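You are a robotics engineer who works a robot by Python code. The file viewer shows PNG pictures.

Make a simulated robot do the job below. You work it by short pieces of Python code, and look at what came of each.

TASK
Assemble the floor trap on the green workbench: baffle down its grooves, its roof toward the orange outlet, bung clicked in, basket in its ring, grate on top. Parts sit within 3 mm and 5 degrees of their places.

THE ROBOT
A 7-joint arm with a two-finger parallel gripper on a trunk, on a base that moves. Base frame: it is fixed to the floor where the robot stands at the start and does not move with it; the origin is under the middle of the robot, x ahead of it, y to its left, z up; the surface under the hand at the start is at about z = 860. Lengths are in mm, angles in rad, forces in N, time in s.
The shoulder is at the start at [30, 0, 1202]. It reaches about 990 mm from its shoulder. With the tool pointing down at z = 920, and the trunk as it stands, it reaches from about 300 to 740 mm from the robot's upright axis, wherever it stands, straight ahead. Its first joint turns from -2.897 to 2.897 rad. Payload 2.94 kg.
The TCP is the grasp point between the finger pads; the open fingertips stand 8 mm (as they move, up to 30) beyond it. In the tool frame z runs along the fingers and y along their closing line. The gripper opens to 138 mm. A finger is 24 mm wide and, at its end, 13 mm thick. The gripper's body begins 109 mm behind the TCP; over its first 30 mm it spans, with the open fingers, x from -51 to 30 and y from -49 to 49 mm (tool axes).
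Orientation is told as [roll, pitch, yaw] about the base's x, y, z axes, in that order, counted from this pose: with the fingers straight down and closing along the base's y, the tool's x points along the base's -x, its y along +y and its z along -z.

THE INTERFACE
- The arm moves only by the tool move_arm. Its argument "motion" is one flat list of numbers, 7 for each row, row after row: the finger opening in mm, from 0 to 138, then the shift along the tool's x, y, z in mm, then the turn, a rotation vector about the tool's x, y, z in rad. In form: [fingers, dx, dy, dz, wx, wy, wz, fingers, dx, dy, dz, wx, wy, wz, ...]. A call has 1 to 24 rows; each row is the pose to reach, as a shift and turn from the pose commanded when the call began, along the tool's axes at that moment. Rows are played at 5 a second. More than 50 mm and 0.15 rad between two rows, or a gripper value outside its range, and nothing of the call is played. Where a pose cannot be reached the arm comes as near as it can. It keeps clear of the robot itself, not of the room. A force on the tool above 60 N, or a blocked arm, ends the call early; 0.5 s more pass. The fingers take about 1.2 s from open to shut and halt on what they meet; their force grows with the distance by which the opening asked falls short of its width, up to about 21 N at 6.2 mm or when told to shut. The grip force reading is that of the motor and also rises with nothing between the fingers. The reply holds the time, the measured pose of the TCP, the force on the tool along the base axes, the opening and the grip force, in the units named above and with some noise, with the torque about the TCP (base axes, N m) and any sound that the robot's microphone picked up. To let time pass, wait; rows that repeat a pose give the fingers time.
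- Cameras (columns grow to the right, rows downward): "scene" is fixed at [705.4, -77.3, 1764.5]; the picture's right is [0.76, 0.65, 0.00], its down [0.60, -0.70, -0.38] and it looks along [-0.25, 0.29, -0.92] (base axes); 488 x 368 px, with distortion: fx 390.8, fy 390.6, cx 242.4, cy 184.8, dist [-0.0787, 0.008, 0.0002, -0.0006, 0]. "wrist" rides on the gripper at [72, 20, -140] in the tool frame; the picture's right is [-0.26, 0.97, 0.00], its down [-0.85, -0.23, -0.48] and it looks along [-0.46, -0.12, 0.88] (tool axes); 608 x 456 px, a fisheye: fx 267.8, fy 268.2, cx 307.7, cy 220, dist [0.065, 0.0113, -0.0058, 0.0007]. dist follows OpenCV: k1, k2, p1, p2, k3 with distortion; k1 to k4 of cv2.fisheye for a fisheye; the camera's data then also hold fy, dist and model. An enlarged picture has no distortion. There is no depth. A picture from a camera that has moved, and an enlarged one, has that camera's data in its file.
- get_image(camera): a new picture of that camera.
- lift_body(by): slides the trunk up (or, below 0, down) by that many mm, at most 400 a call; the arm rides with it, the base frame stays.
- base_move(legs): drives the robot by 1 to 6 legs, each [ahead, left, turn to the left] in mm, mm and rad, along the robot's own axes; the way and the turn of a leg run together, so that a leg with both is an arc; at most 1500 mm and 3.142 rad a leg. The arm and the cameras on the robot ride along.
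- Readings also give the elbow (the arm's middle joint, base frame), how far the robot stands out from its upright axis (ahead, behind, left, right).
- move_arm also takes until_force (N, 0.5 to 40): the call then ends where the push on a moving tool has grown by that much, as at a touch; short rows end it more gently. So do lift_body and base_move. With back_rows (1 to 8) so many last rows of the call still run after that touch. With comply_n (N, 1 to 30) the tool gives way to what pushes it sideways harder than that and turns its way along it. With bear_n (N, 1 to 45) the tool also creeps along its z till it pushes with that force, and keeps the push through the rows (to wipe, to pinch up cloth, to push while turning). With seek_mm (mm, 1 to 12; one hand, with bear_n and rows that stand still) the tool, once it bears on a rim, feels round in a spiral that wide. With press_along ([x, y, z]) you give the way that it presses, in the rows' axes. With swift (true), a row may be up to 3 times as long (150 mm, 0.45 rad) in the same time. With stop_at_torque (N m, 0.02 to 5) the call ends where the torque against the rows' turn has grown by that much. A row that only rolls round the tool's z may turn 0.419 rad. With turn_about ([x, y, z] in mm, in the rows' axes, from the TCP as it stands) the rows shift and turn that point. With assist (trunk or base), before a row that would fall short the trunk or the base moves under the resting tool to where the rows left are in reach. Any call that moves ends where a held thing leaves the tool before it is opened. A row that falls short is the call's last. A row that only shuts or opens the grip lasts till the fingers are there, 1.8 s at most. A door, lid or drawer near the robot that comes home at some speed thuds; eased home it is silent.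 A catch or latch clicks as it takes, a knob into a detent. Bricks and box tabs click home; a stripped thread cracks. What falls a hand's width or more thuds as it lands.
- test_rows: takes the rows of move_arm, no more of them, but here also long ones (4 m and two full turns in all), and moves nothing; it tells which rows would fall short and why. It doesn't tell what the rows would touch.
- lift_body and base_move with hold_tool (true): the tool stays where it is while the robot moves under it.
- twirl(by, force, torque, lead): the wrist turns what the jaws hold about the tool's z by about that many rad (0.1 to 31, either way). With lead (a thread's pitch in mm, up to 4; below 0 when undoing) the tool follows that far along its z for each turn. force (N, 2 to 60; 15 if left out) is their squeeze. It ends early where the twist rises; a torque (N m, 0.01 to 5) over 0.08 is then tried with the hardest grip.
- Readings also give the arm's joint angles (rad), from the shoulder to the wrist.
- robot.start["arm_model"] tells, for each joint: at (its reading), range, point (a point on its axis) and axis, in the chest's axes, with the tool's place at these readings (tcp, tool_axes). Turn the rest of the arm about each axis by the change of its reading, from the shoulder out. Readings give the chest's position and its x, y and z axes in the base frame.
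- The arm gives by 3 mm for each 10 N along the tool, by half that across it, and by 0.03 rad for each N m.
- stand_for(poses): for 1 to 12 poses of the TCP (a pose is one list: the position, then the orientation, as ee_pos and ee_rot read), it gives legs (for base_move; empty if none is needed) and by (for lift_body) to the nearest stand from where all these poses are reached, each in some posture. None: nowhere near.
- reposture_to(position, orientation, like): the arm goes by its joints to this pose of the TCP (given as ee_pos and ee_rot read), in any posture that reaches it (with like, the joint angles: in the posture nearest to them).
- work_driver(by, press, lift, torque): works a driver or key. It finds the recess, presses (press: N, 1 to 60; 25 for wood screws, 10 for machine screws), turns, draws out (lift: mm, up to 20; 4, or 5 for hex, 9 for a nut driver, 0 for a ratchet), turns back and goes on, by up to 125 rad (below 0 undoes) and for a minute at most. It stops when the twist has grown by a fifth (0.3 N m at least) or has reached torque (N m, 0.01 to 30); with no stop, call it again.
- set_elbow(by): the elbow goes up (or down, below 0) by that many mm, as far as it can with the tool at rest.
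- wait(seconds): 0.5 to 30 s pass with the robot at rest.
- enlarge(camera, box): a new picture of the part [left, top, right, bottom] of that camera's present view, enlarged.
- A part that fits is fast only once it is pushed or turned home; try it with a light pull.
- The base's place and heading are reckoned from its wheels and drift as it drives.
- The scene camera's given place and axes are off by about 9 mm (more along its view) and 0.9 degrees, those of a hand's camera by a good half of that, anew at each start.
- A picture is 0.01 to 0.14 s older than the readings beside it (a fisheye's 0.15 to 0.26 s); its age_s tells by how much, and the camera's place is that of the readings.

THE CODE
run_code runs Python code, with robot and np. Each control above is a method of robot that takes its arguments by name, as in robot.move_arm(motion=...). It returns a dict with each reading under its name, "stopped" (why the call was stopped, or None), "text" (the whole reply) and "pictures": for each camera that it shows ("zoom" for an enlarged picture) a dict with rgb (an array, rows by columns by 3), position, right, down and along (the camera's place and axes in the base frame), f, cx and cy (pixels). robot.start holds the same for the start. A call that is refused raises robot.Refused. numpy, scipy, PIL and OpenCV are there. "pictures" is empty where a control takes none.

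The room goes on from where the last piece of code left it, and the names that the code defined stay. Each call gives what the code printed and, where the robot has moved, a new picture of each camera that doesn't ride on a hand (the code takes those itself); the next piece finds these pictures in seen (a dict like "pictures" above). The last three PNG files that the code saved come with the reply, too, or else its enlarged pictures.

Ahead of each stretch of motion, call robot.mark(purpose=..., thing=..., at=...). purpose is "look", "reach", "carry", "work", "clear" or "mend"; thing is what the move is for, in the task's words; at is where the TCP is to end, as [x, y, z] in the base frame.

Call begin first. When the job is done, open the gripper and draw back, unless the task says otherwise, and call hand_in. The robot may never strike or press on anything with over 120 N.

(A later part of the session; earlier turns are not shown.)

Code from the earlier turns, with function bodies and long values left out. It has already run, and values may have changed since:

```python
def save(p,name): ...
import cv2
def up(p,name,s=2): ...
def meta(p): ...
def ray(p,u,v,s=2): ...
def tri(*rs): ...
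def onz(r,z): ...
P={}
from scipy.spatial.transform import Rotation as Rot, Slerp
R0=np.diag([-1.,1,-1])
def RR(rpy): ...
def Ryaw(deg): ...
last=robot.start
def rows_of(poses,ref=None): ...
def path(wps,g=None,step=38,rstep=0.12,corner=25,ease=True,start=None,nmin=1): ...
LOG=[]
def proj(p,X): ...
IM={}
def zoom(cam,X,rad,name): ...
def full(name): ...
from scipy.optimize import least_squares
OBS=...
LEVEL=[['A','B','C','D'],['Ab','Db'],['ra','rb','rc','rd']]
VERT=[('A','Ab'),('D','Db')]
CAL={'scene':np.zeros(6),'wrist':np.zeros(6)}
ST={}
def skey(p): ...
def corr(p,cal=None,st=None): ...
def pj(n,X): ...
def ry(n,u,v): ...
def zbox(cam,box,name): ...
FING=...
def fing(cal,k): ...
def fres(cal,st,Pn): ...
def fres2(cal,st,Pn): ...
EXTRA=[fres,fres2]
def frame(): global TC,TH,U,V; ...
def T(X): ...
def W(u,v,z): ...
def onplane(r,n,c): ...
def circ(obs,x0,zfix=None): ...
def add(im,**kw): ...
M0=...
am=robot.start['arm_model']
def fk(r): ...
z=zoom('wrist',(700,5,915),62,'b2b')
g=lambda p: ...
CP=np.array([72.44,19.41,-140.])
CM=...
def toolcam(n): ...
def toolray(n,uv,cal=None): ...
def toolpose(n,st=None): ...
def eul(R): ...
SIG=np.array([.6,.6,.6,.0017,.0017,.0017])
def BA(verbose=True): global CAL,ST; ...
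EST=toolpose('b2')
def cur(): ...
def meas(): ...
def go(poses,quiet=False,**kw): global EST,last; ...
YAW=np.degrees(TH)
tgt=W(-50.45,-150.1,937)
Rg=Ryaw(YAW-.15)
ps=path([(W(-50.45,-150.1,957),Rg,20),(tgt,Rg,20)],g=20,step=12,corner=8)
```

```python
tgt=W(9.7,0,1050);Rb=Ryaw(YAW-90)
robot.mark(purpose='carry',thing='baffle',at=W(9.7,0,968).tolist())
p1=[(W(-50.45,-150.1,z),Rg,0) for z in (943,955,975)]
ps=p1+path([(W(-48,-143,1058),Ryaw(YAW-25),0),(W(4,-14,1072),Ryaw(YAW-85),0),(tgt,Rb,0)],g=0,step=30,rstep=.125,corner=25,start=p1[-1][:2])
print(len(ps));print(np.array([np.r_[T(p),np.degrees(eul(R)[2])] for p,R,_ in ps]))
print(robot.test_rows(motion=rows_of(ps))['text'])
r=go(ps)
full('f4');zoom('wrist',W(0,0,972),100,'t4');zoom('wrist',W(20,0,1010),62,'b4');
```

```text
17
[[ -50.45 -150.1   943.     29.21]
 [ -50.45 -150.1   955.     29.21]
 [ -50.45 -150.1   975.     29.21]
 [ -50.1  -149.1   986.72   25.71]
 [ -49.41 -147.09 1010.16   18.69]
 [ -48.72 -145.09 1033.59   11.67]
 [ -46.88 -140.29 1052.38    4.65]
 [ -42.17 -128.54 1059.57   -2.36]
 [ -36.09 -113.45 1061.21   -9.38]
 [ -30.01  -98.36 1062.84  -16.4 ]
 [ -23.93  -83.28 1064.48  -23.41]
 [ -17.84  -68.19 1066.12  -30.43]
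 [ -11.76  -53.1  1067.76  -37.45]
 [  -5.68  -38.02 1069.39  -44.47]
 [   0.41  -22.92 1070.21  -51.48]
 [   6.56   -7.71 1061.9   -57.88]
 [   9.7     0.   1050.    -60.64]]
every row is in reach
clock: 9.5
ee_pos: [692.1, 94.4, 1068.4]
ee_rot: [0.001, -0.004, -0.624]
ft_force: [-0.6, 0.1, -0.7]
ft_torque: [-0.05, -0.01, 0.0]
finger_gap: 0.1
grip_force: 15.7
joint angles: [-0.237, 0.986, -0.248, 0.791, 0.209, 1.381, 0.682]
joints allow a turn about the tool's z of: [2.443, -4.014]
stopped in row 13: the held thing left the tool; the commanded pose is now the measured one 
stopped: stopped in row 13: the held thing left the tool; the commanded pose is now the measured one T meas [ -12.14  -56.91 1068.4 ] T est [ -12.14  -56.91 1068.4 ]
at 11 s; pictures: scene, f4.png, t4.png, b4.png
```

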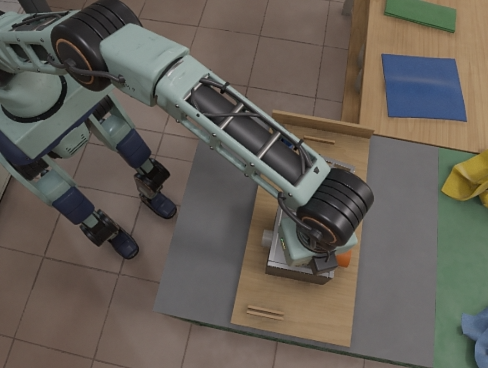

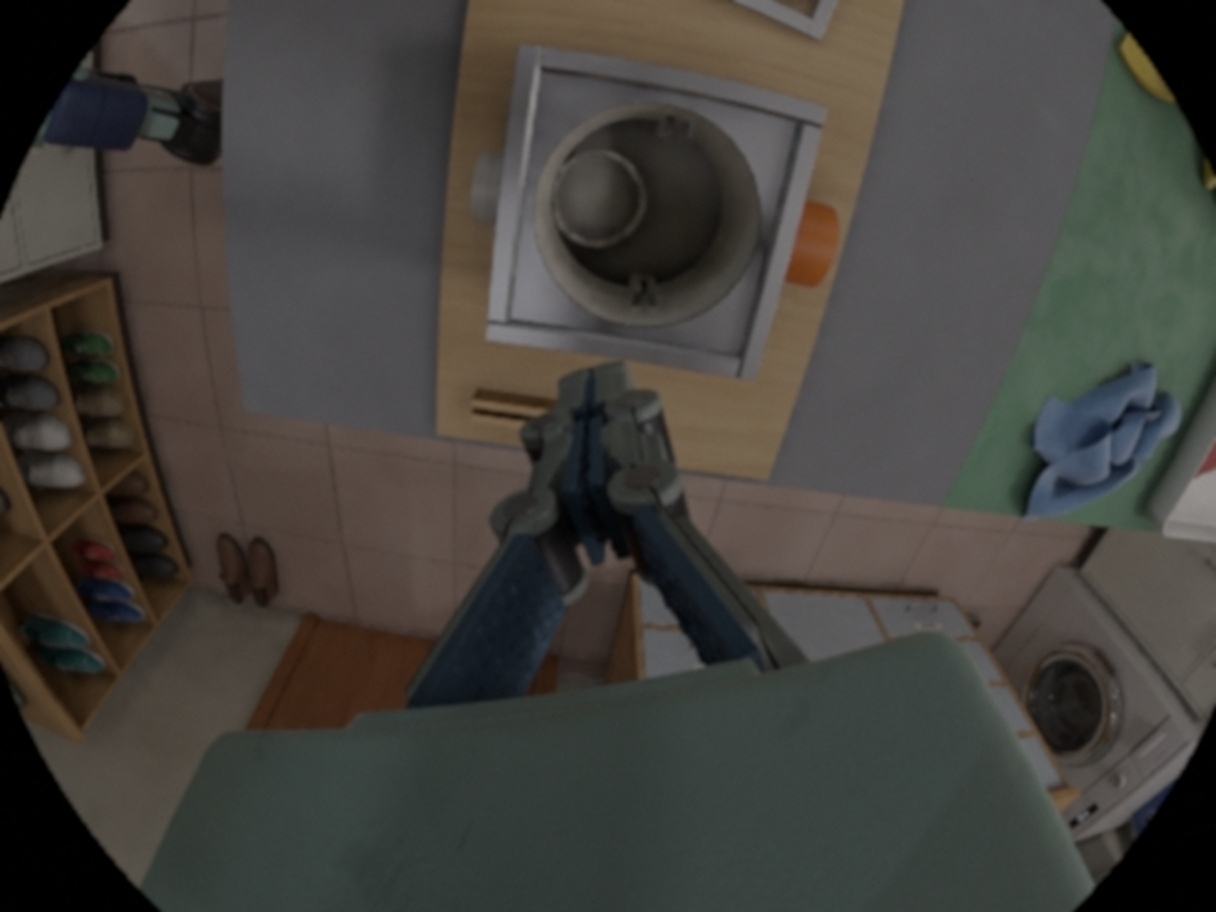

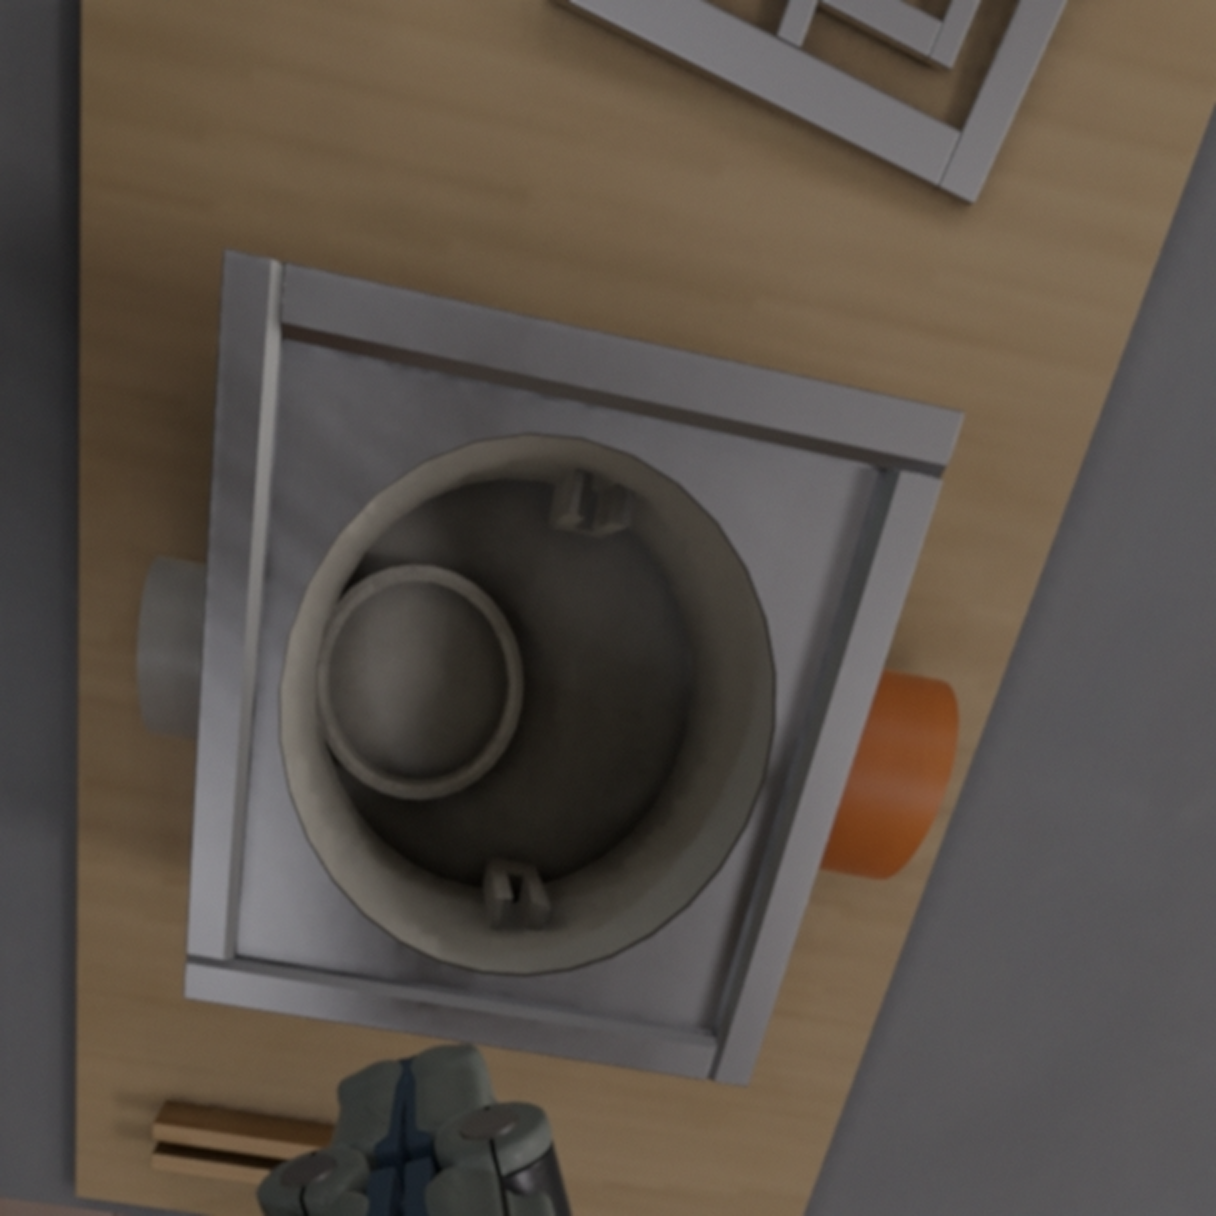

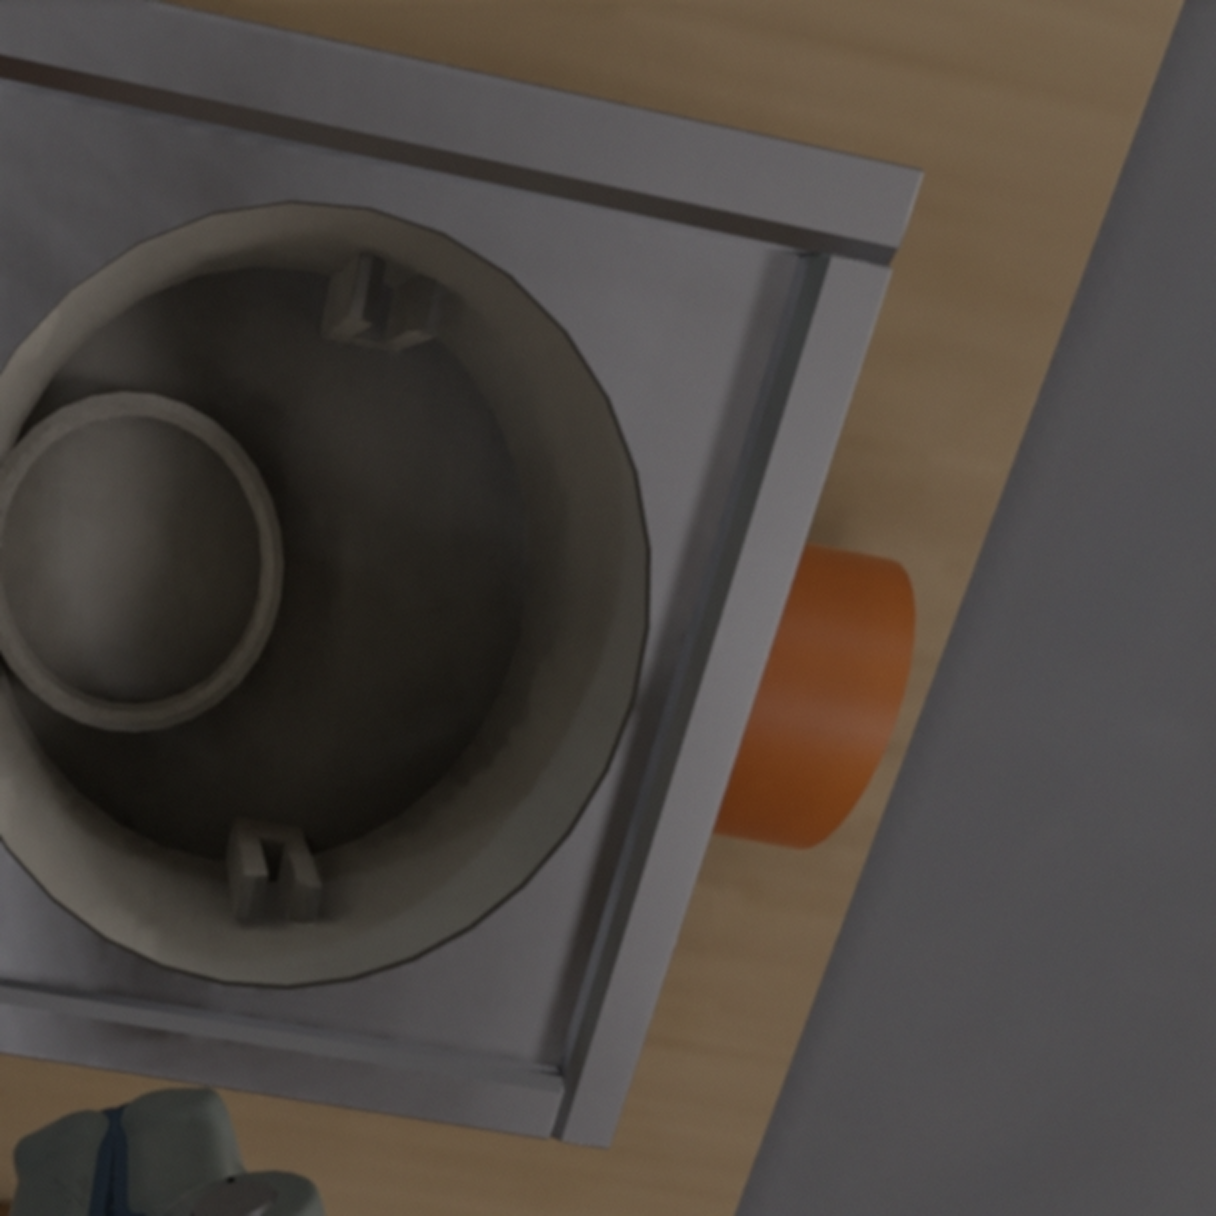

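```python
print(LOG[-1]['text'])
s=robot.get_image(camera='scene')['pictures']['scene'];up(s,'s.png')
zbox('scene',[220,190,400,368],'sx');zbox('wrist',[190,160,450,380],'wx');
```

```text
clock: 9.5
ee_pos: [692.1, 94.4, 1068.4]
ee_rot: [0.001, -0.004, -0.624]
ft_force: [-0.6, 0.1, -0.7]
ft_torque: [-0.05, -0.01, 0.0]
finger_gap: 0.1
grip_force: 15.7
joint angles: [-0.237, 0.986, -0.248, 0.791, 0.209, 1.381, 0.682]
elbow: [344.5, 68.5, 1371.4]
joints allow a turn about the tool's z of: [2.443, -4.014]
trunk travel left (down, up): [-422.0, 32.0]
robot x, y, heading: [-0.6, 3.4, 0.001]
stands out: [743.0, 283.0, 283.0, 283.0]
chest position: [0.2, 1.4, 1201.9]
chest axes: [[1.0, 0.0, 0.0001], [0.0, 1.0, -0.0004], [-0.0001, 0.0004, 1.0]]
stopped in row 13: the held thing left the tool; the commanded pose is now the measured one
at 11 s; pictures: s.png, sx.png, wx.png
```

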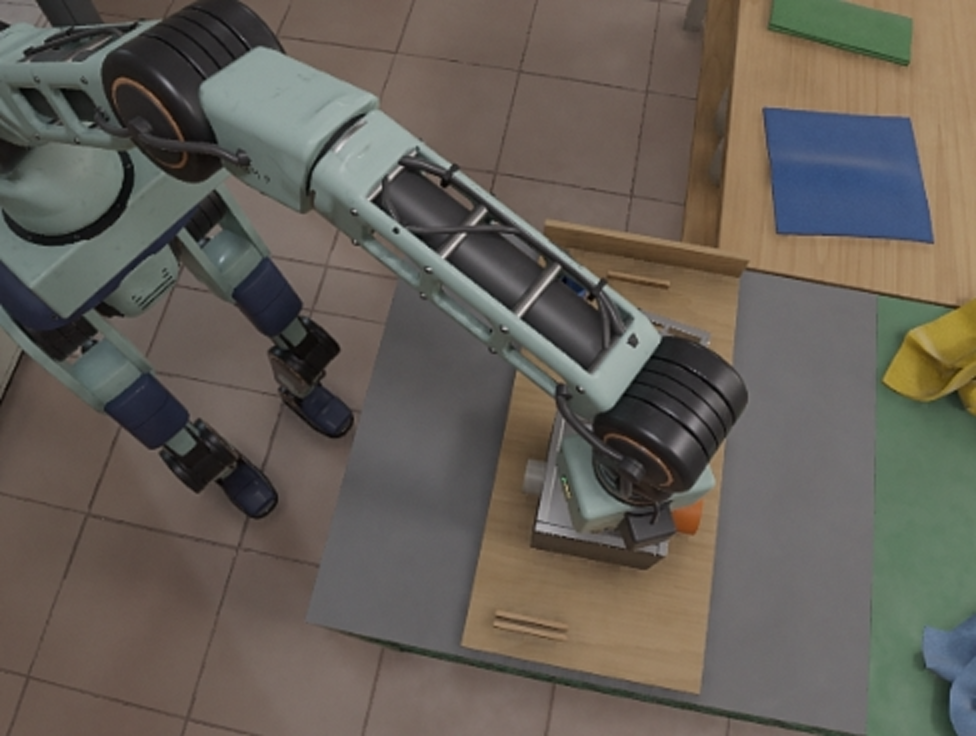

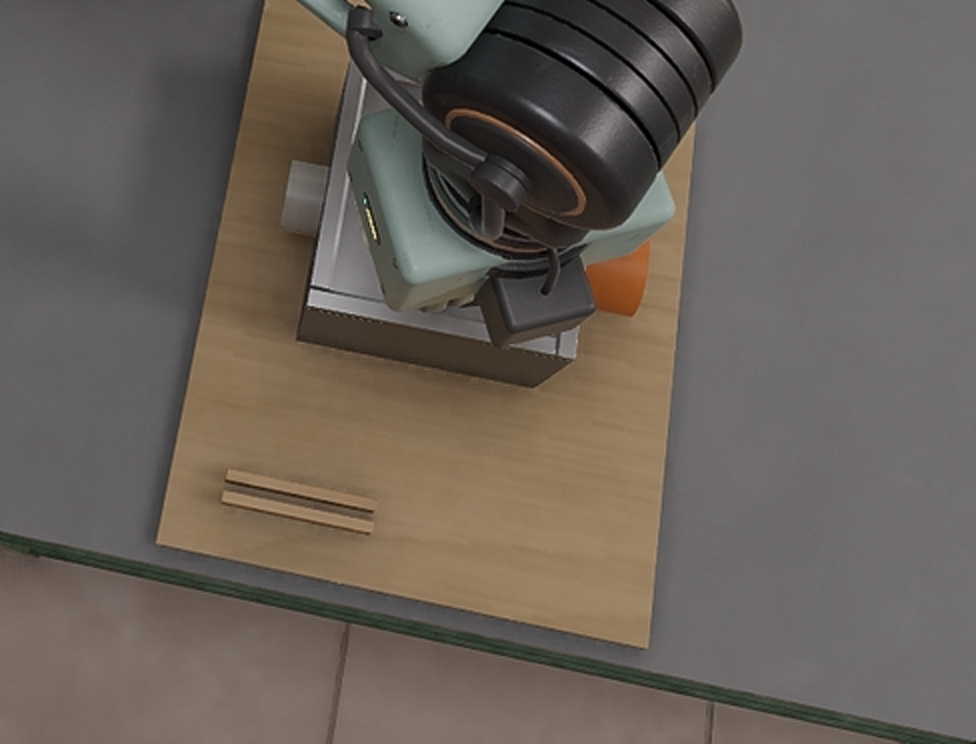

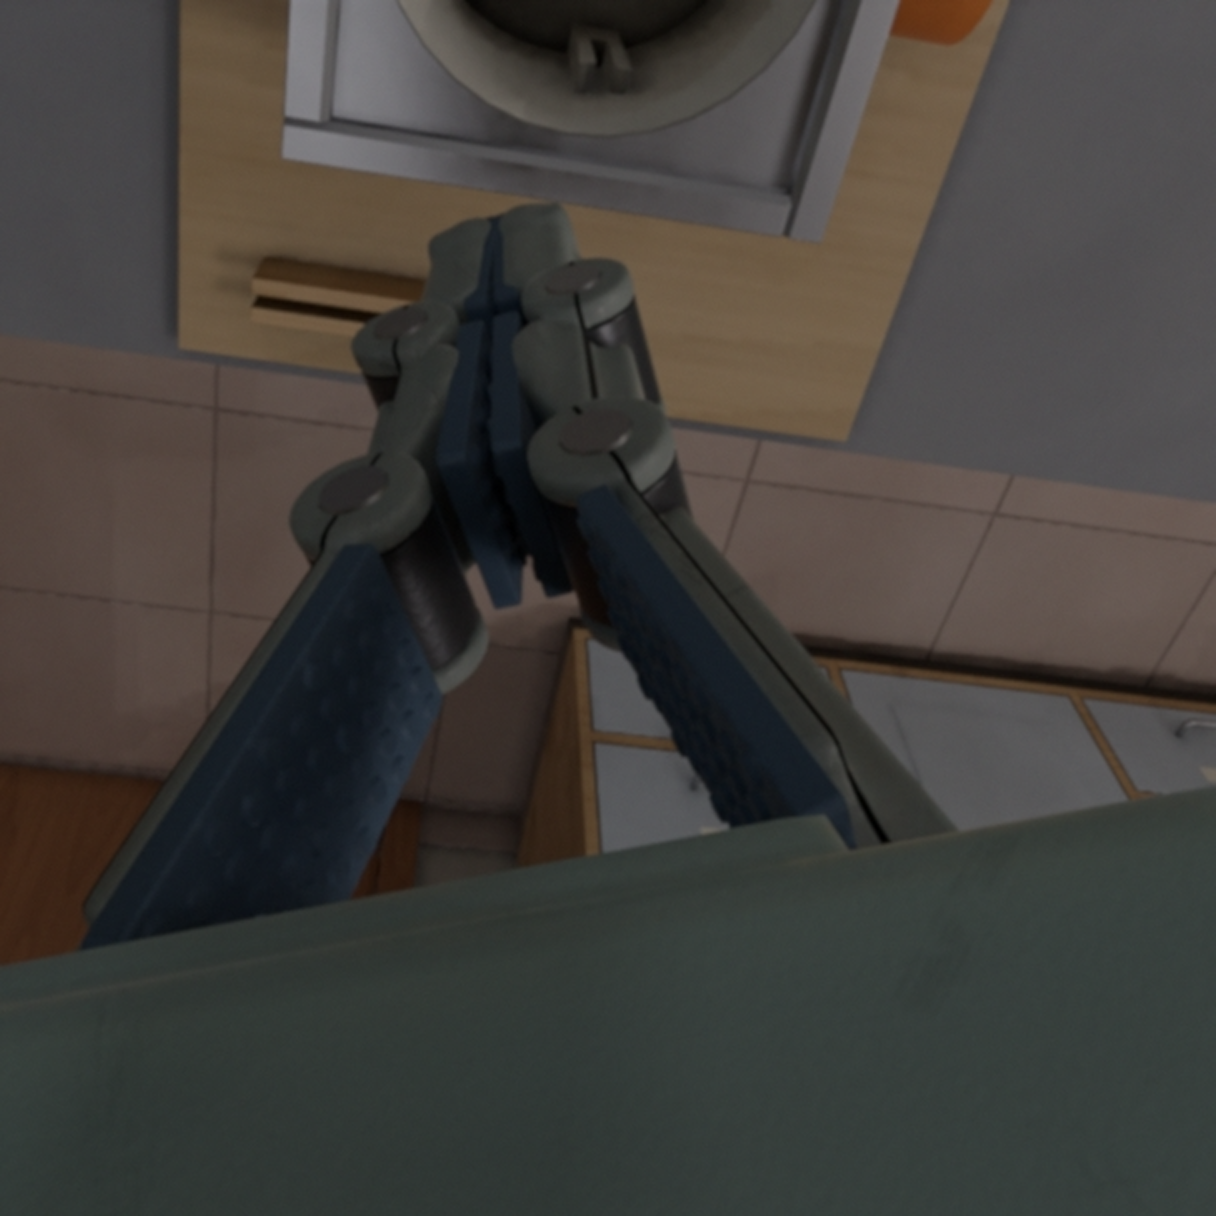

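```python
r=robot.wait(seconds=0.5);last=r;print(r['text'])
full('f5');zbox('wrist',[60,0,330,200],'wx');zbox('scene',[0,100,260,368],'sx');
```

```text
clock: 11.4
ee_pos: [692.2, 94.2, 1068.4]
ee_rot: [0.001, -0.003, -0.619]
ft_force: [0.4, 0.1, -0.5]
mean force: [-0.59, -0.07, -0.24]
ft_torque: [-0.01, 0.01, 0.01]
finger_gap: 0.1
grip_force: 16.4
joint angles: [-0.237, 0.988, -0.246, 0.789, 0.209, 1.382, 0.679]
elbow: [344.5, 68.5, 1371.4]
trunk travel left (down, up): [-422.0, 32.0]
robot x, y, heading: [-0.6, 3.4, 0.001]
stands out: [743.0, 283.0, 283.0, 283.0]
chest position: [0.3, 1.1, 1201.9]
chest axes: [[1.0, 0.0, 0.0], [0.0, 1.0, 0.0], [0.0, 0.0, 1.0]]
at 11 s; pictures: scene, f5.png, wx.png, sx.png
```

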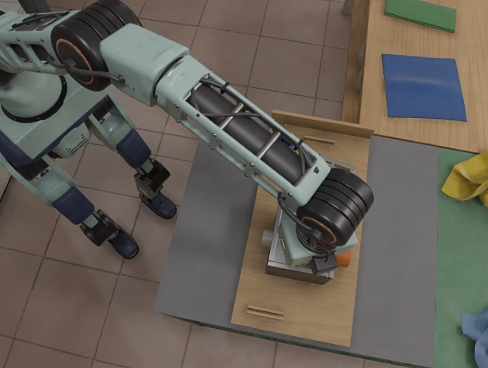

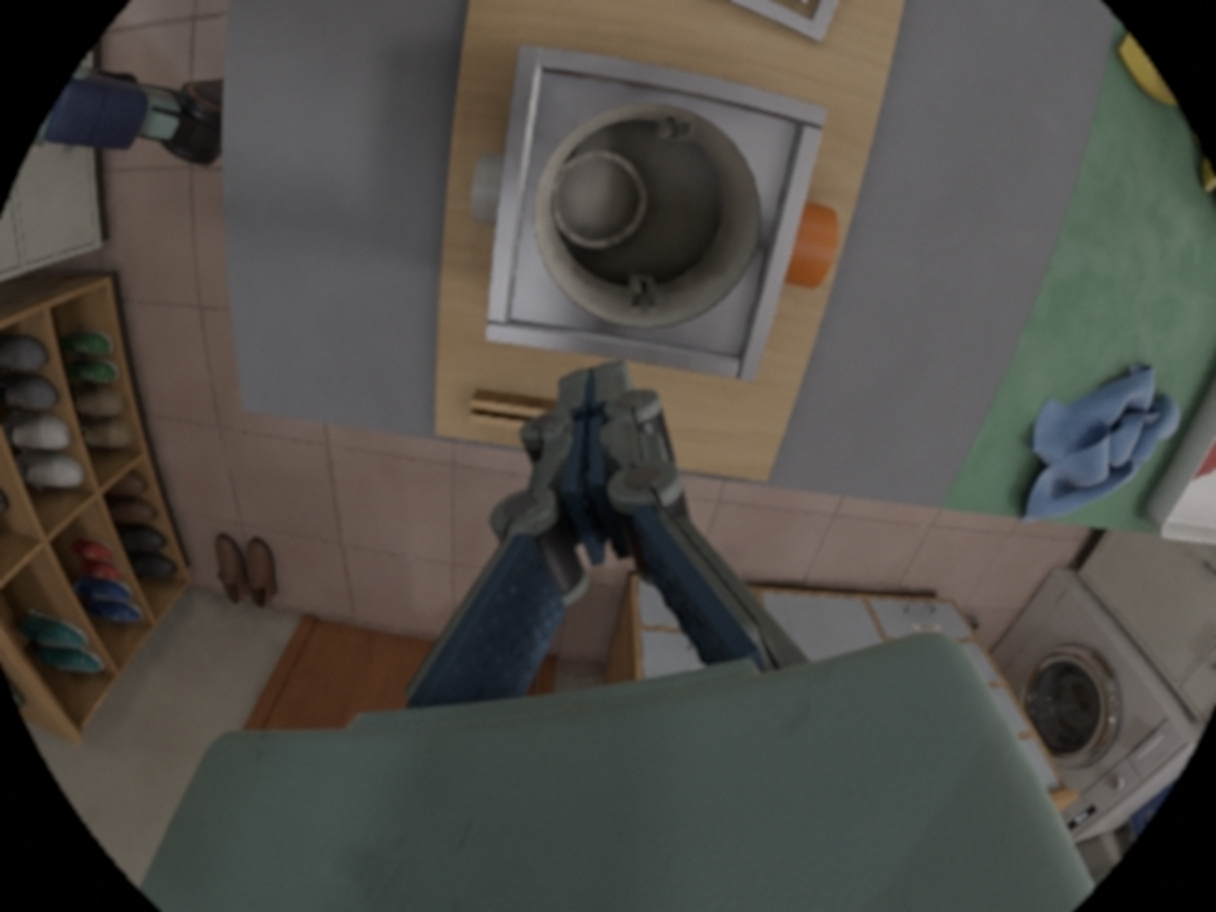

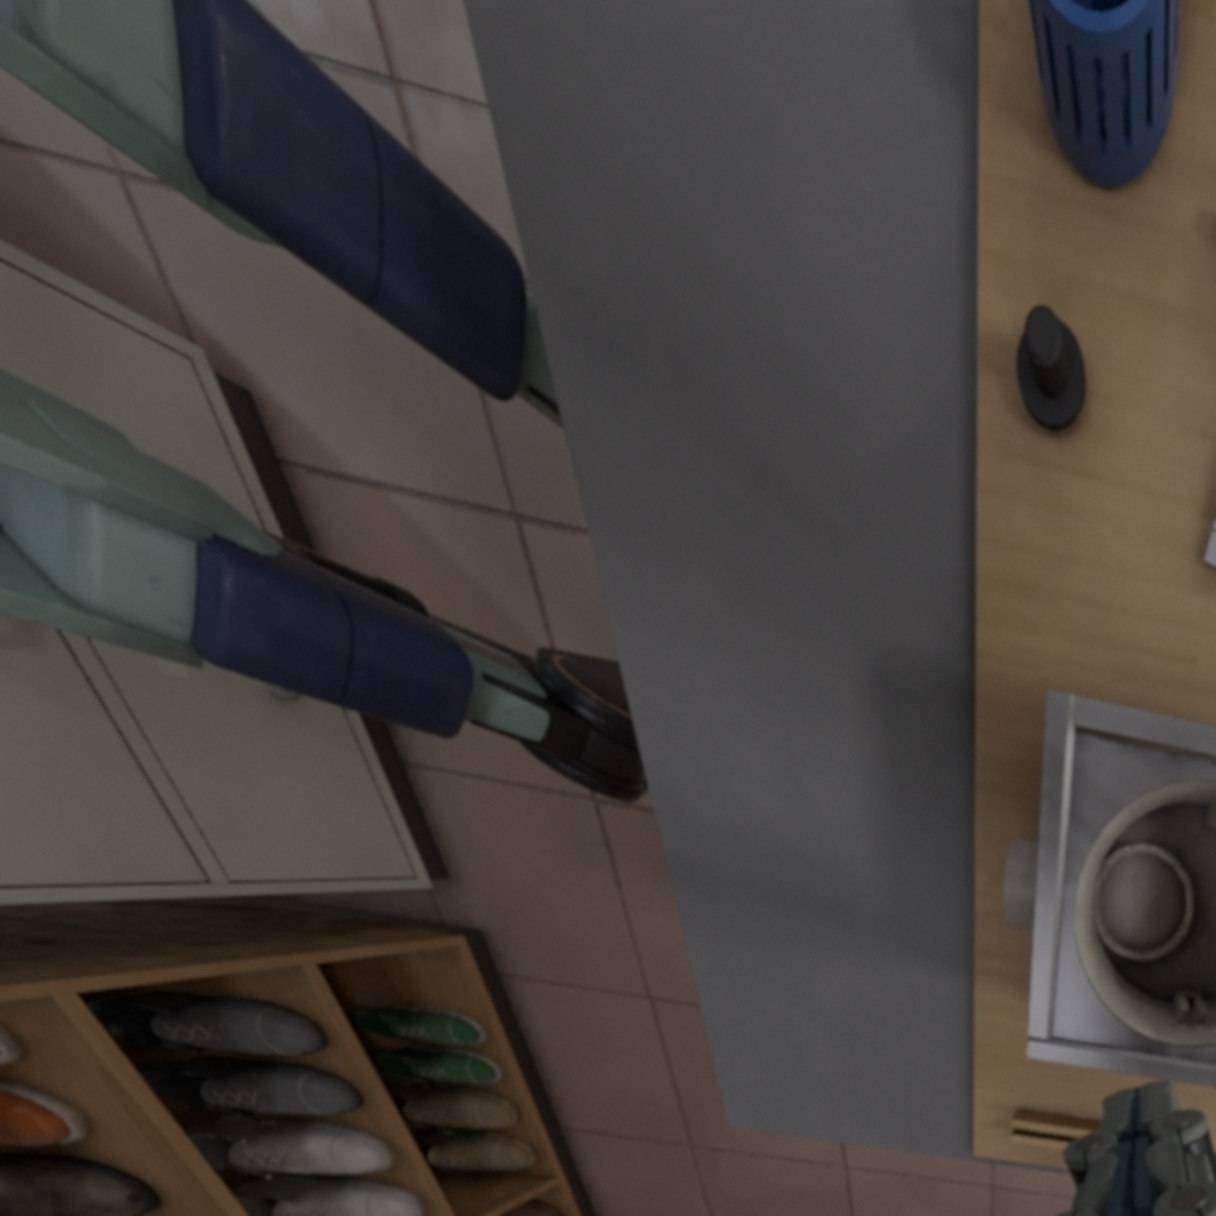

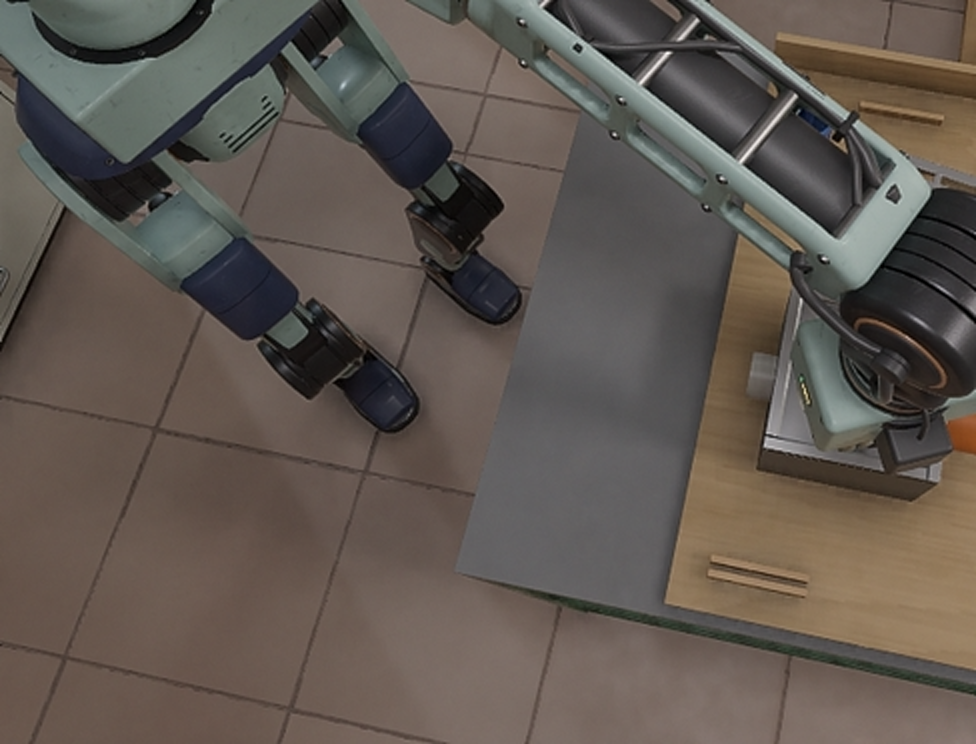

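```python
zbox('wrist',[300,0,580,200],'wx');zbox('wrist',[40,180,300,380],'wy');zbox('wrist',[300,200,580,350],'wz');
```

```text
at 11 s; pictures: wx.png, wy.png, wz.png
```

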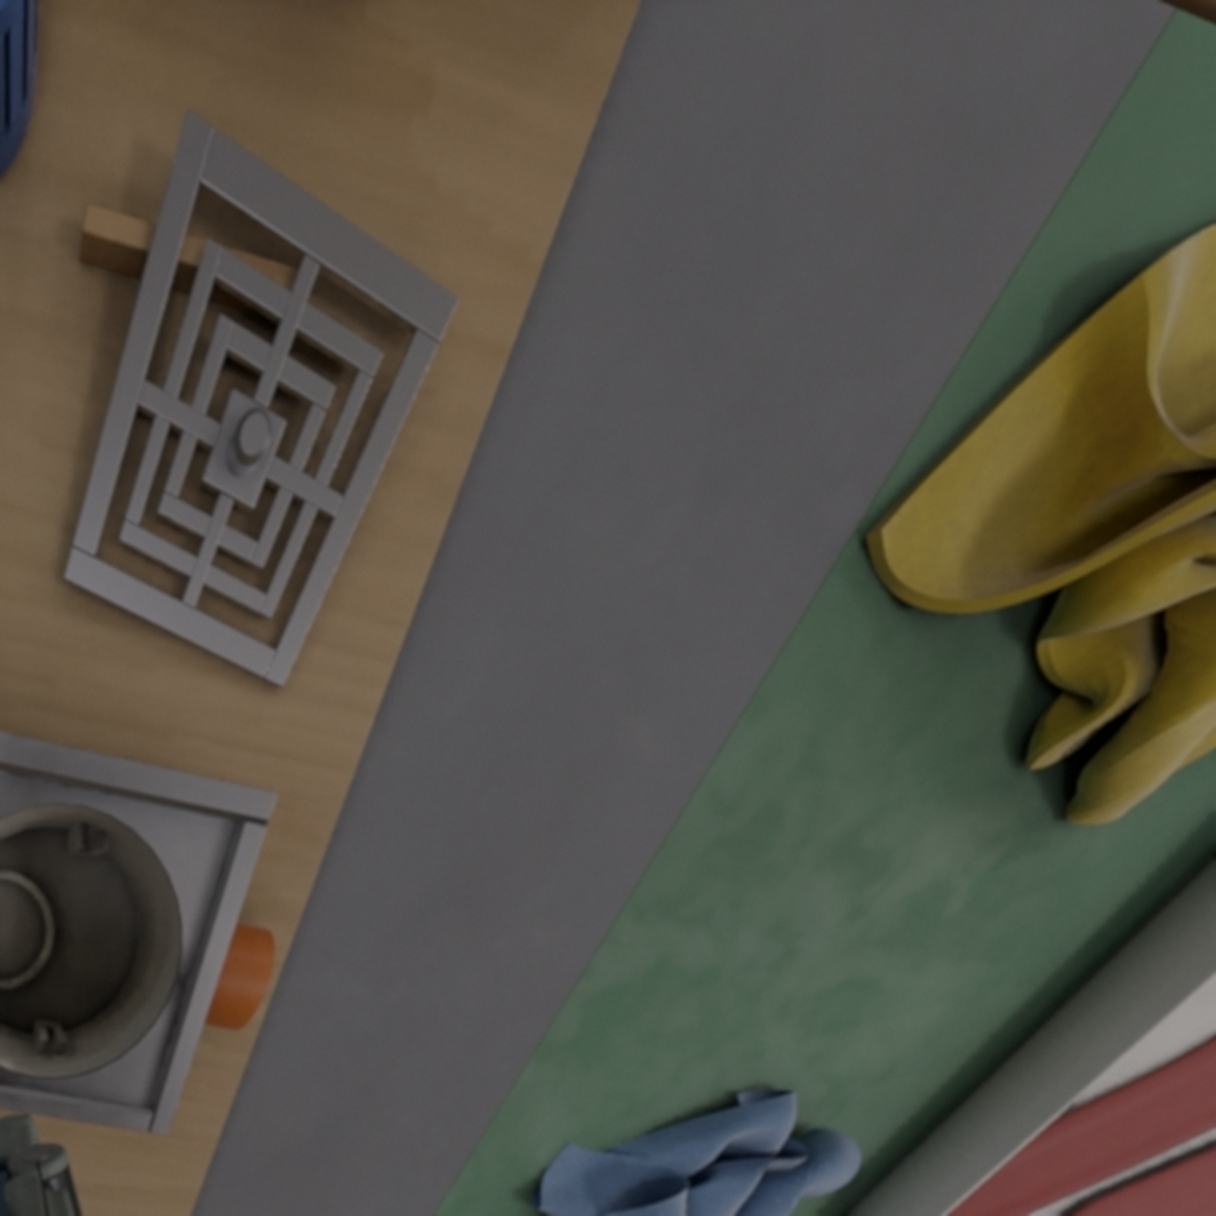

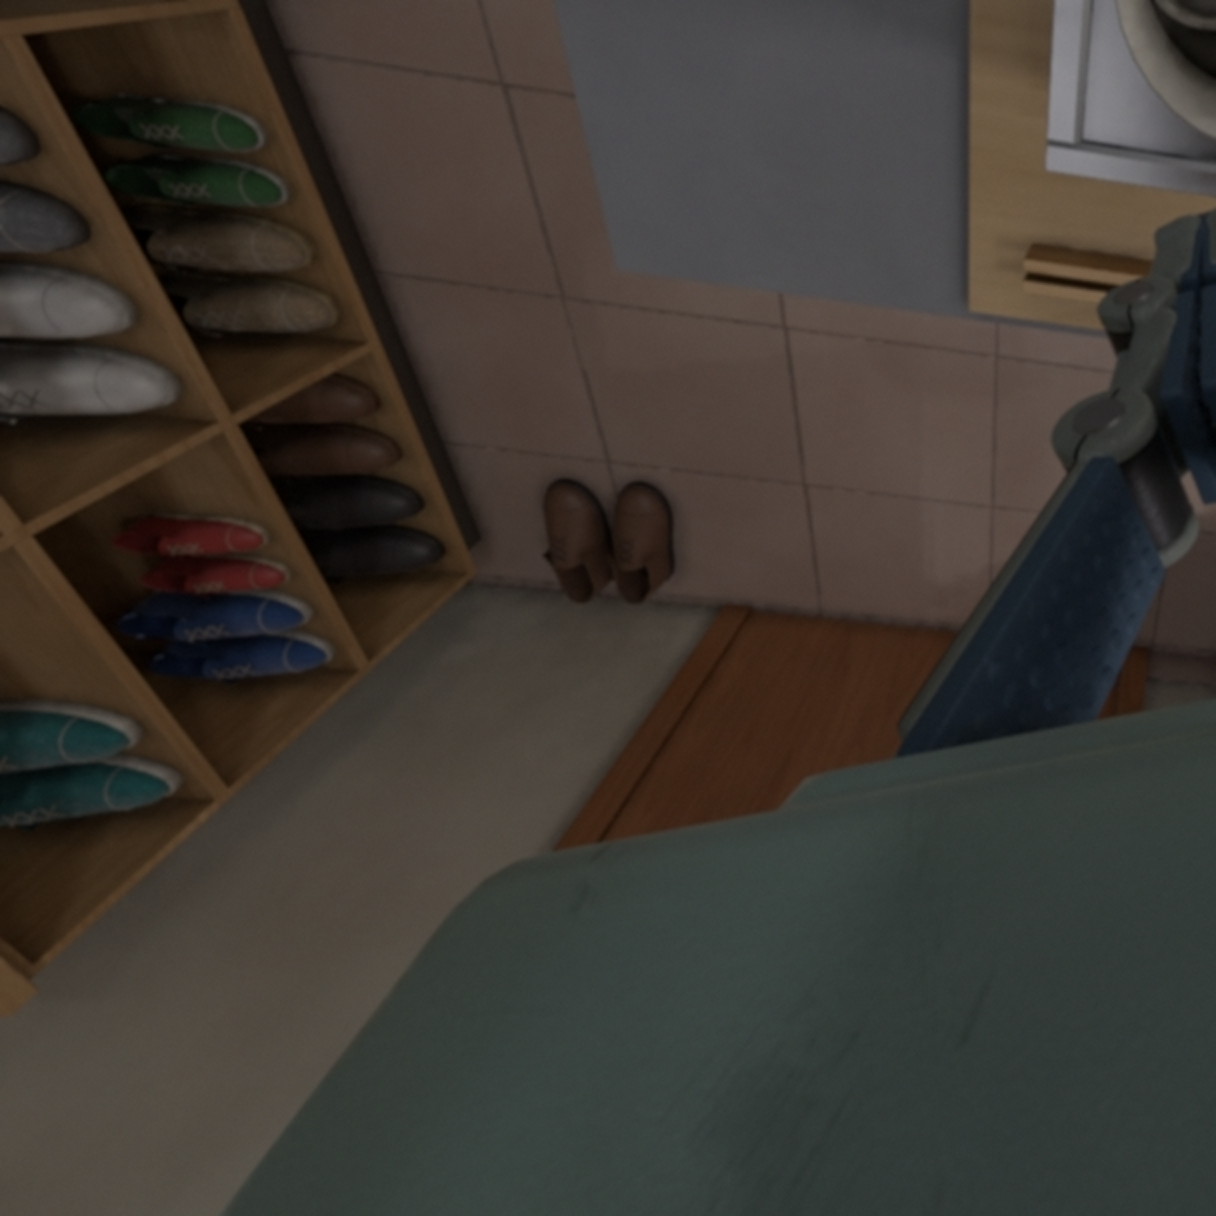

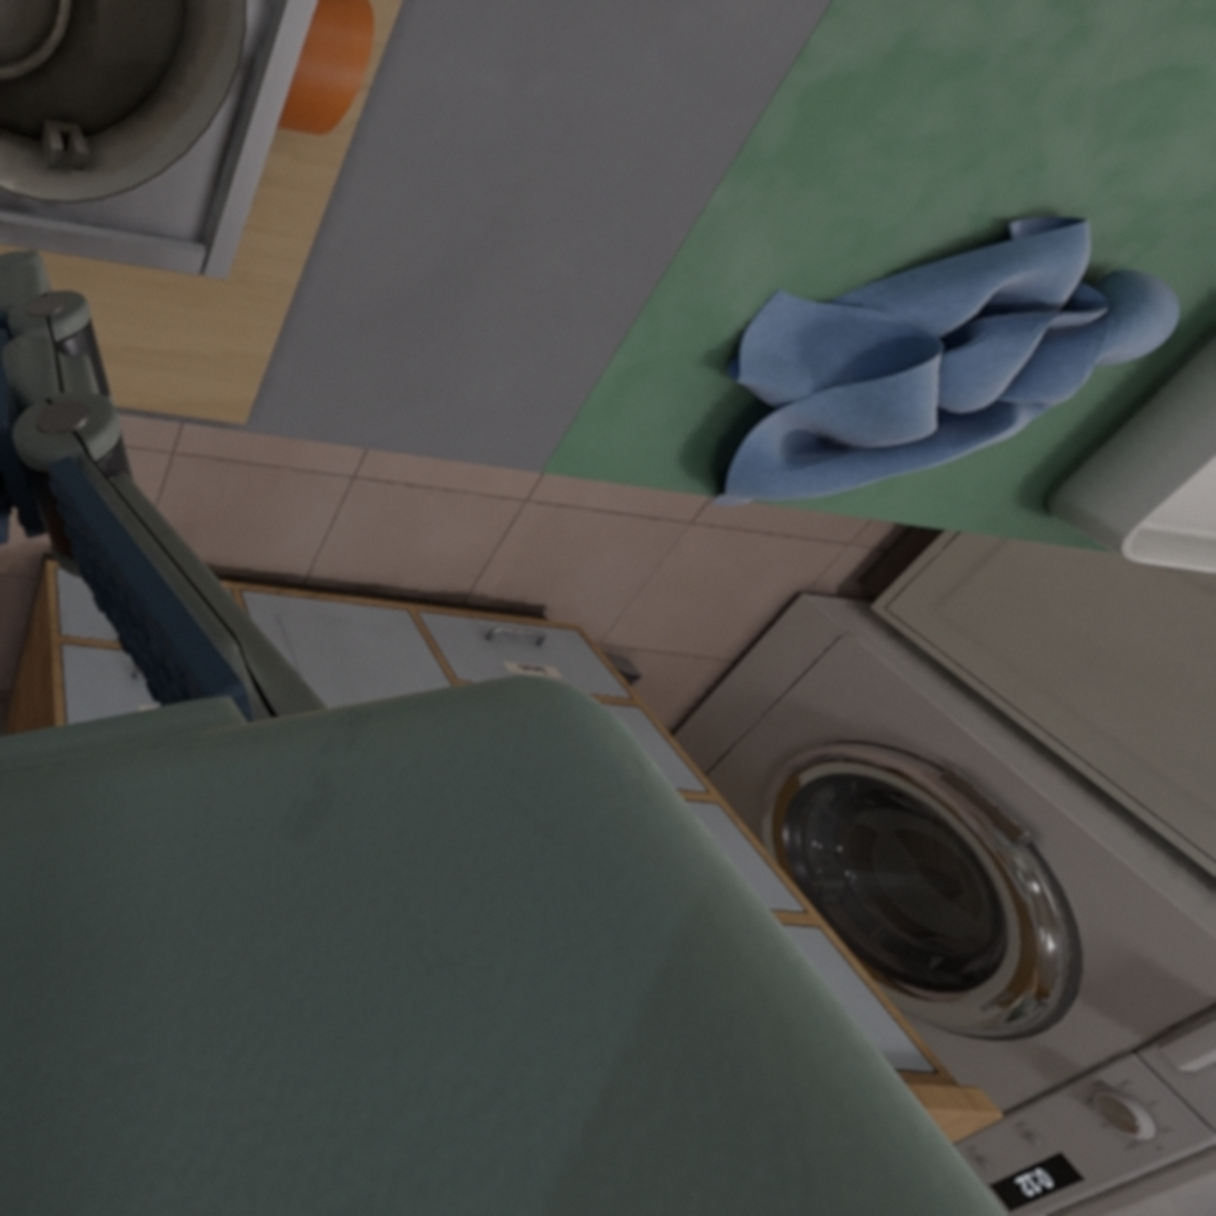

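```python
zbox('scene',[130,290,488,368],'sx');zbox('scene',[330,100,488,368],'sy');zbox('scene',[130,0,400,180],'sz');
```

```text
at 11 s; pictures: sx.png, sy.png, sz.png
```

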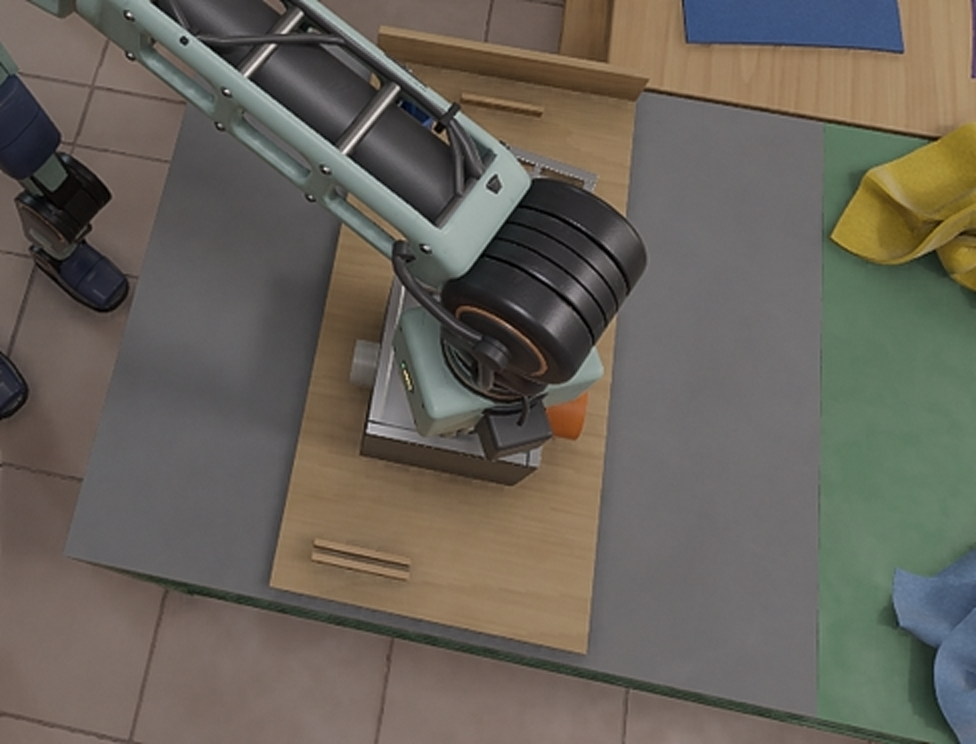

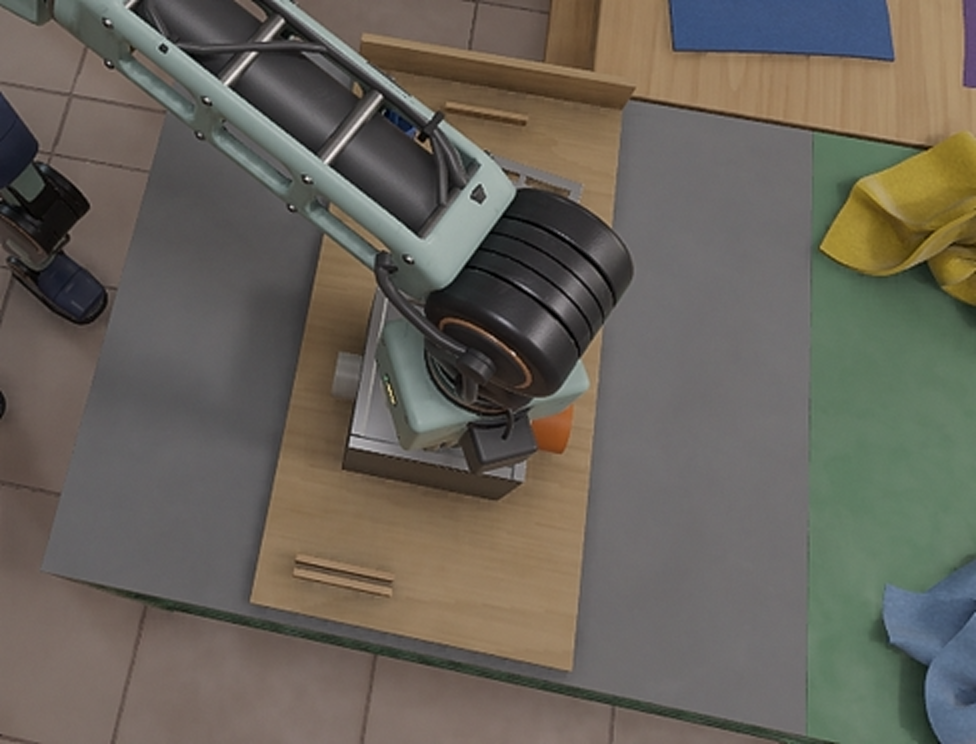

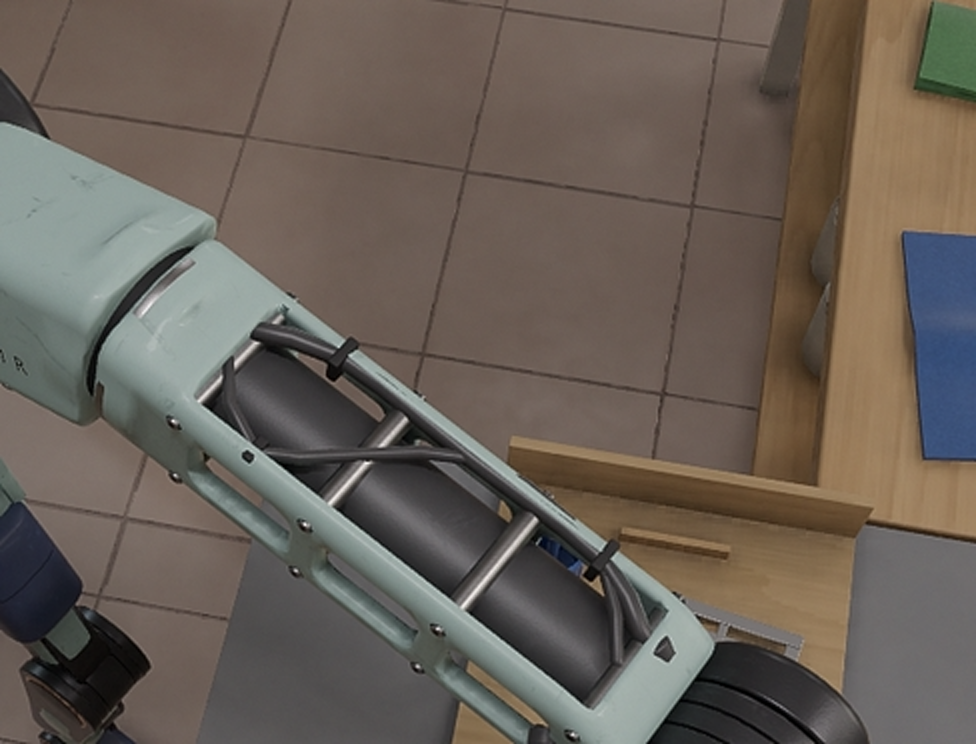

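```python
EST=meas()
tgt=W(-200,-290,1150)
robot.mark(purpose='mend',thing='baffle',at=tgt.tolist())
r=go(path([(tgt,Ryaw(15),110)],g=30))
full('f6');
```

```text
clock: 13.9
ee_pos: [639.1, -202.0, 1149.8]
ee_rot: [0.008, 0.0, 0.257]
ft_force: [-0.8, -0.7, 0.2]
ft_torque: [-0.02, -0.03, -0.01]
finger_gap: 109.9
grip_force: 0.0
joint angles: [0.281, 0.838, -0.101, 0.82, 0.082, 1.489, -0.611]
joints allow a turn about the tool's z of: [3.84, -2.618] 
stopped: None T meas [-203.67 -289.23 1149.8 ] T est [-200. -290. 1150.]
at 14 s; pictures: scene, f6.png
```

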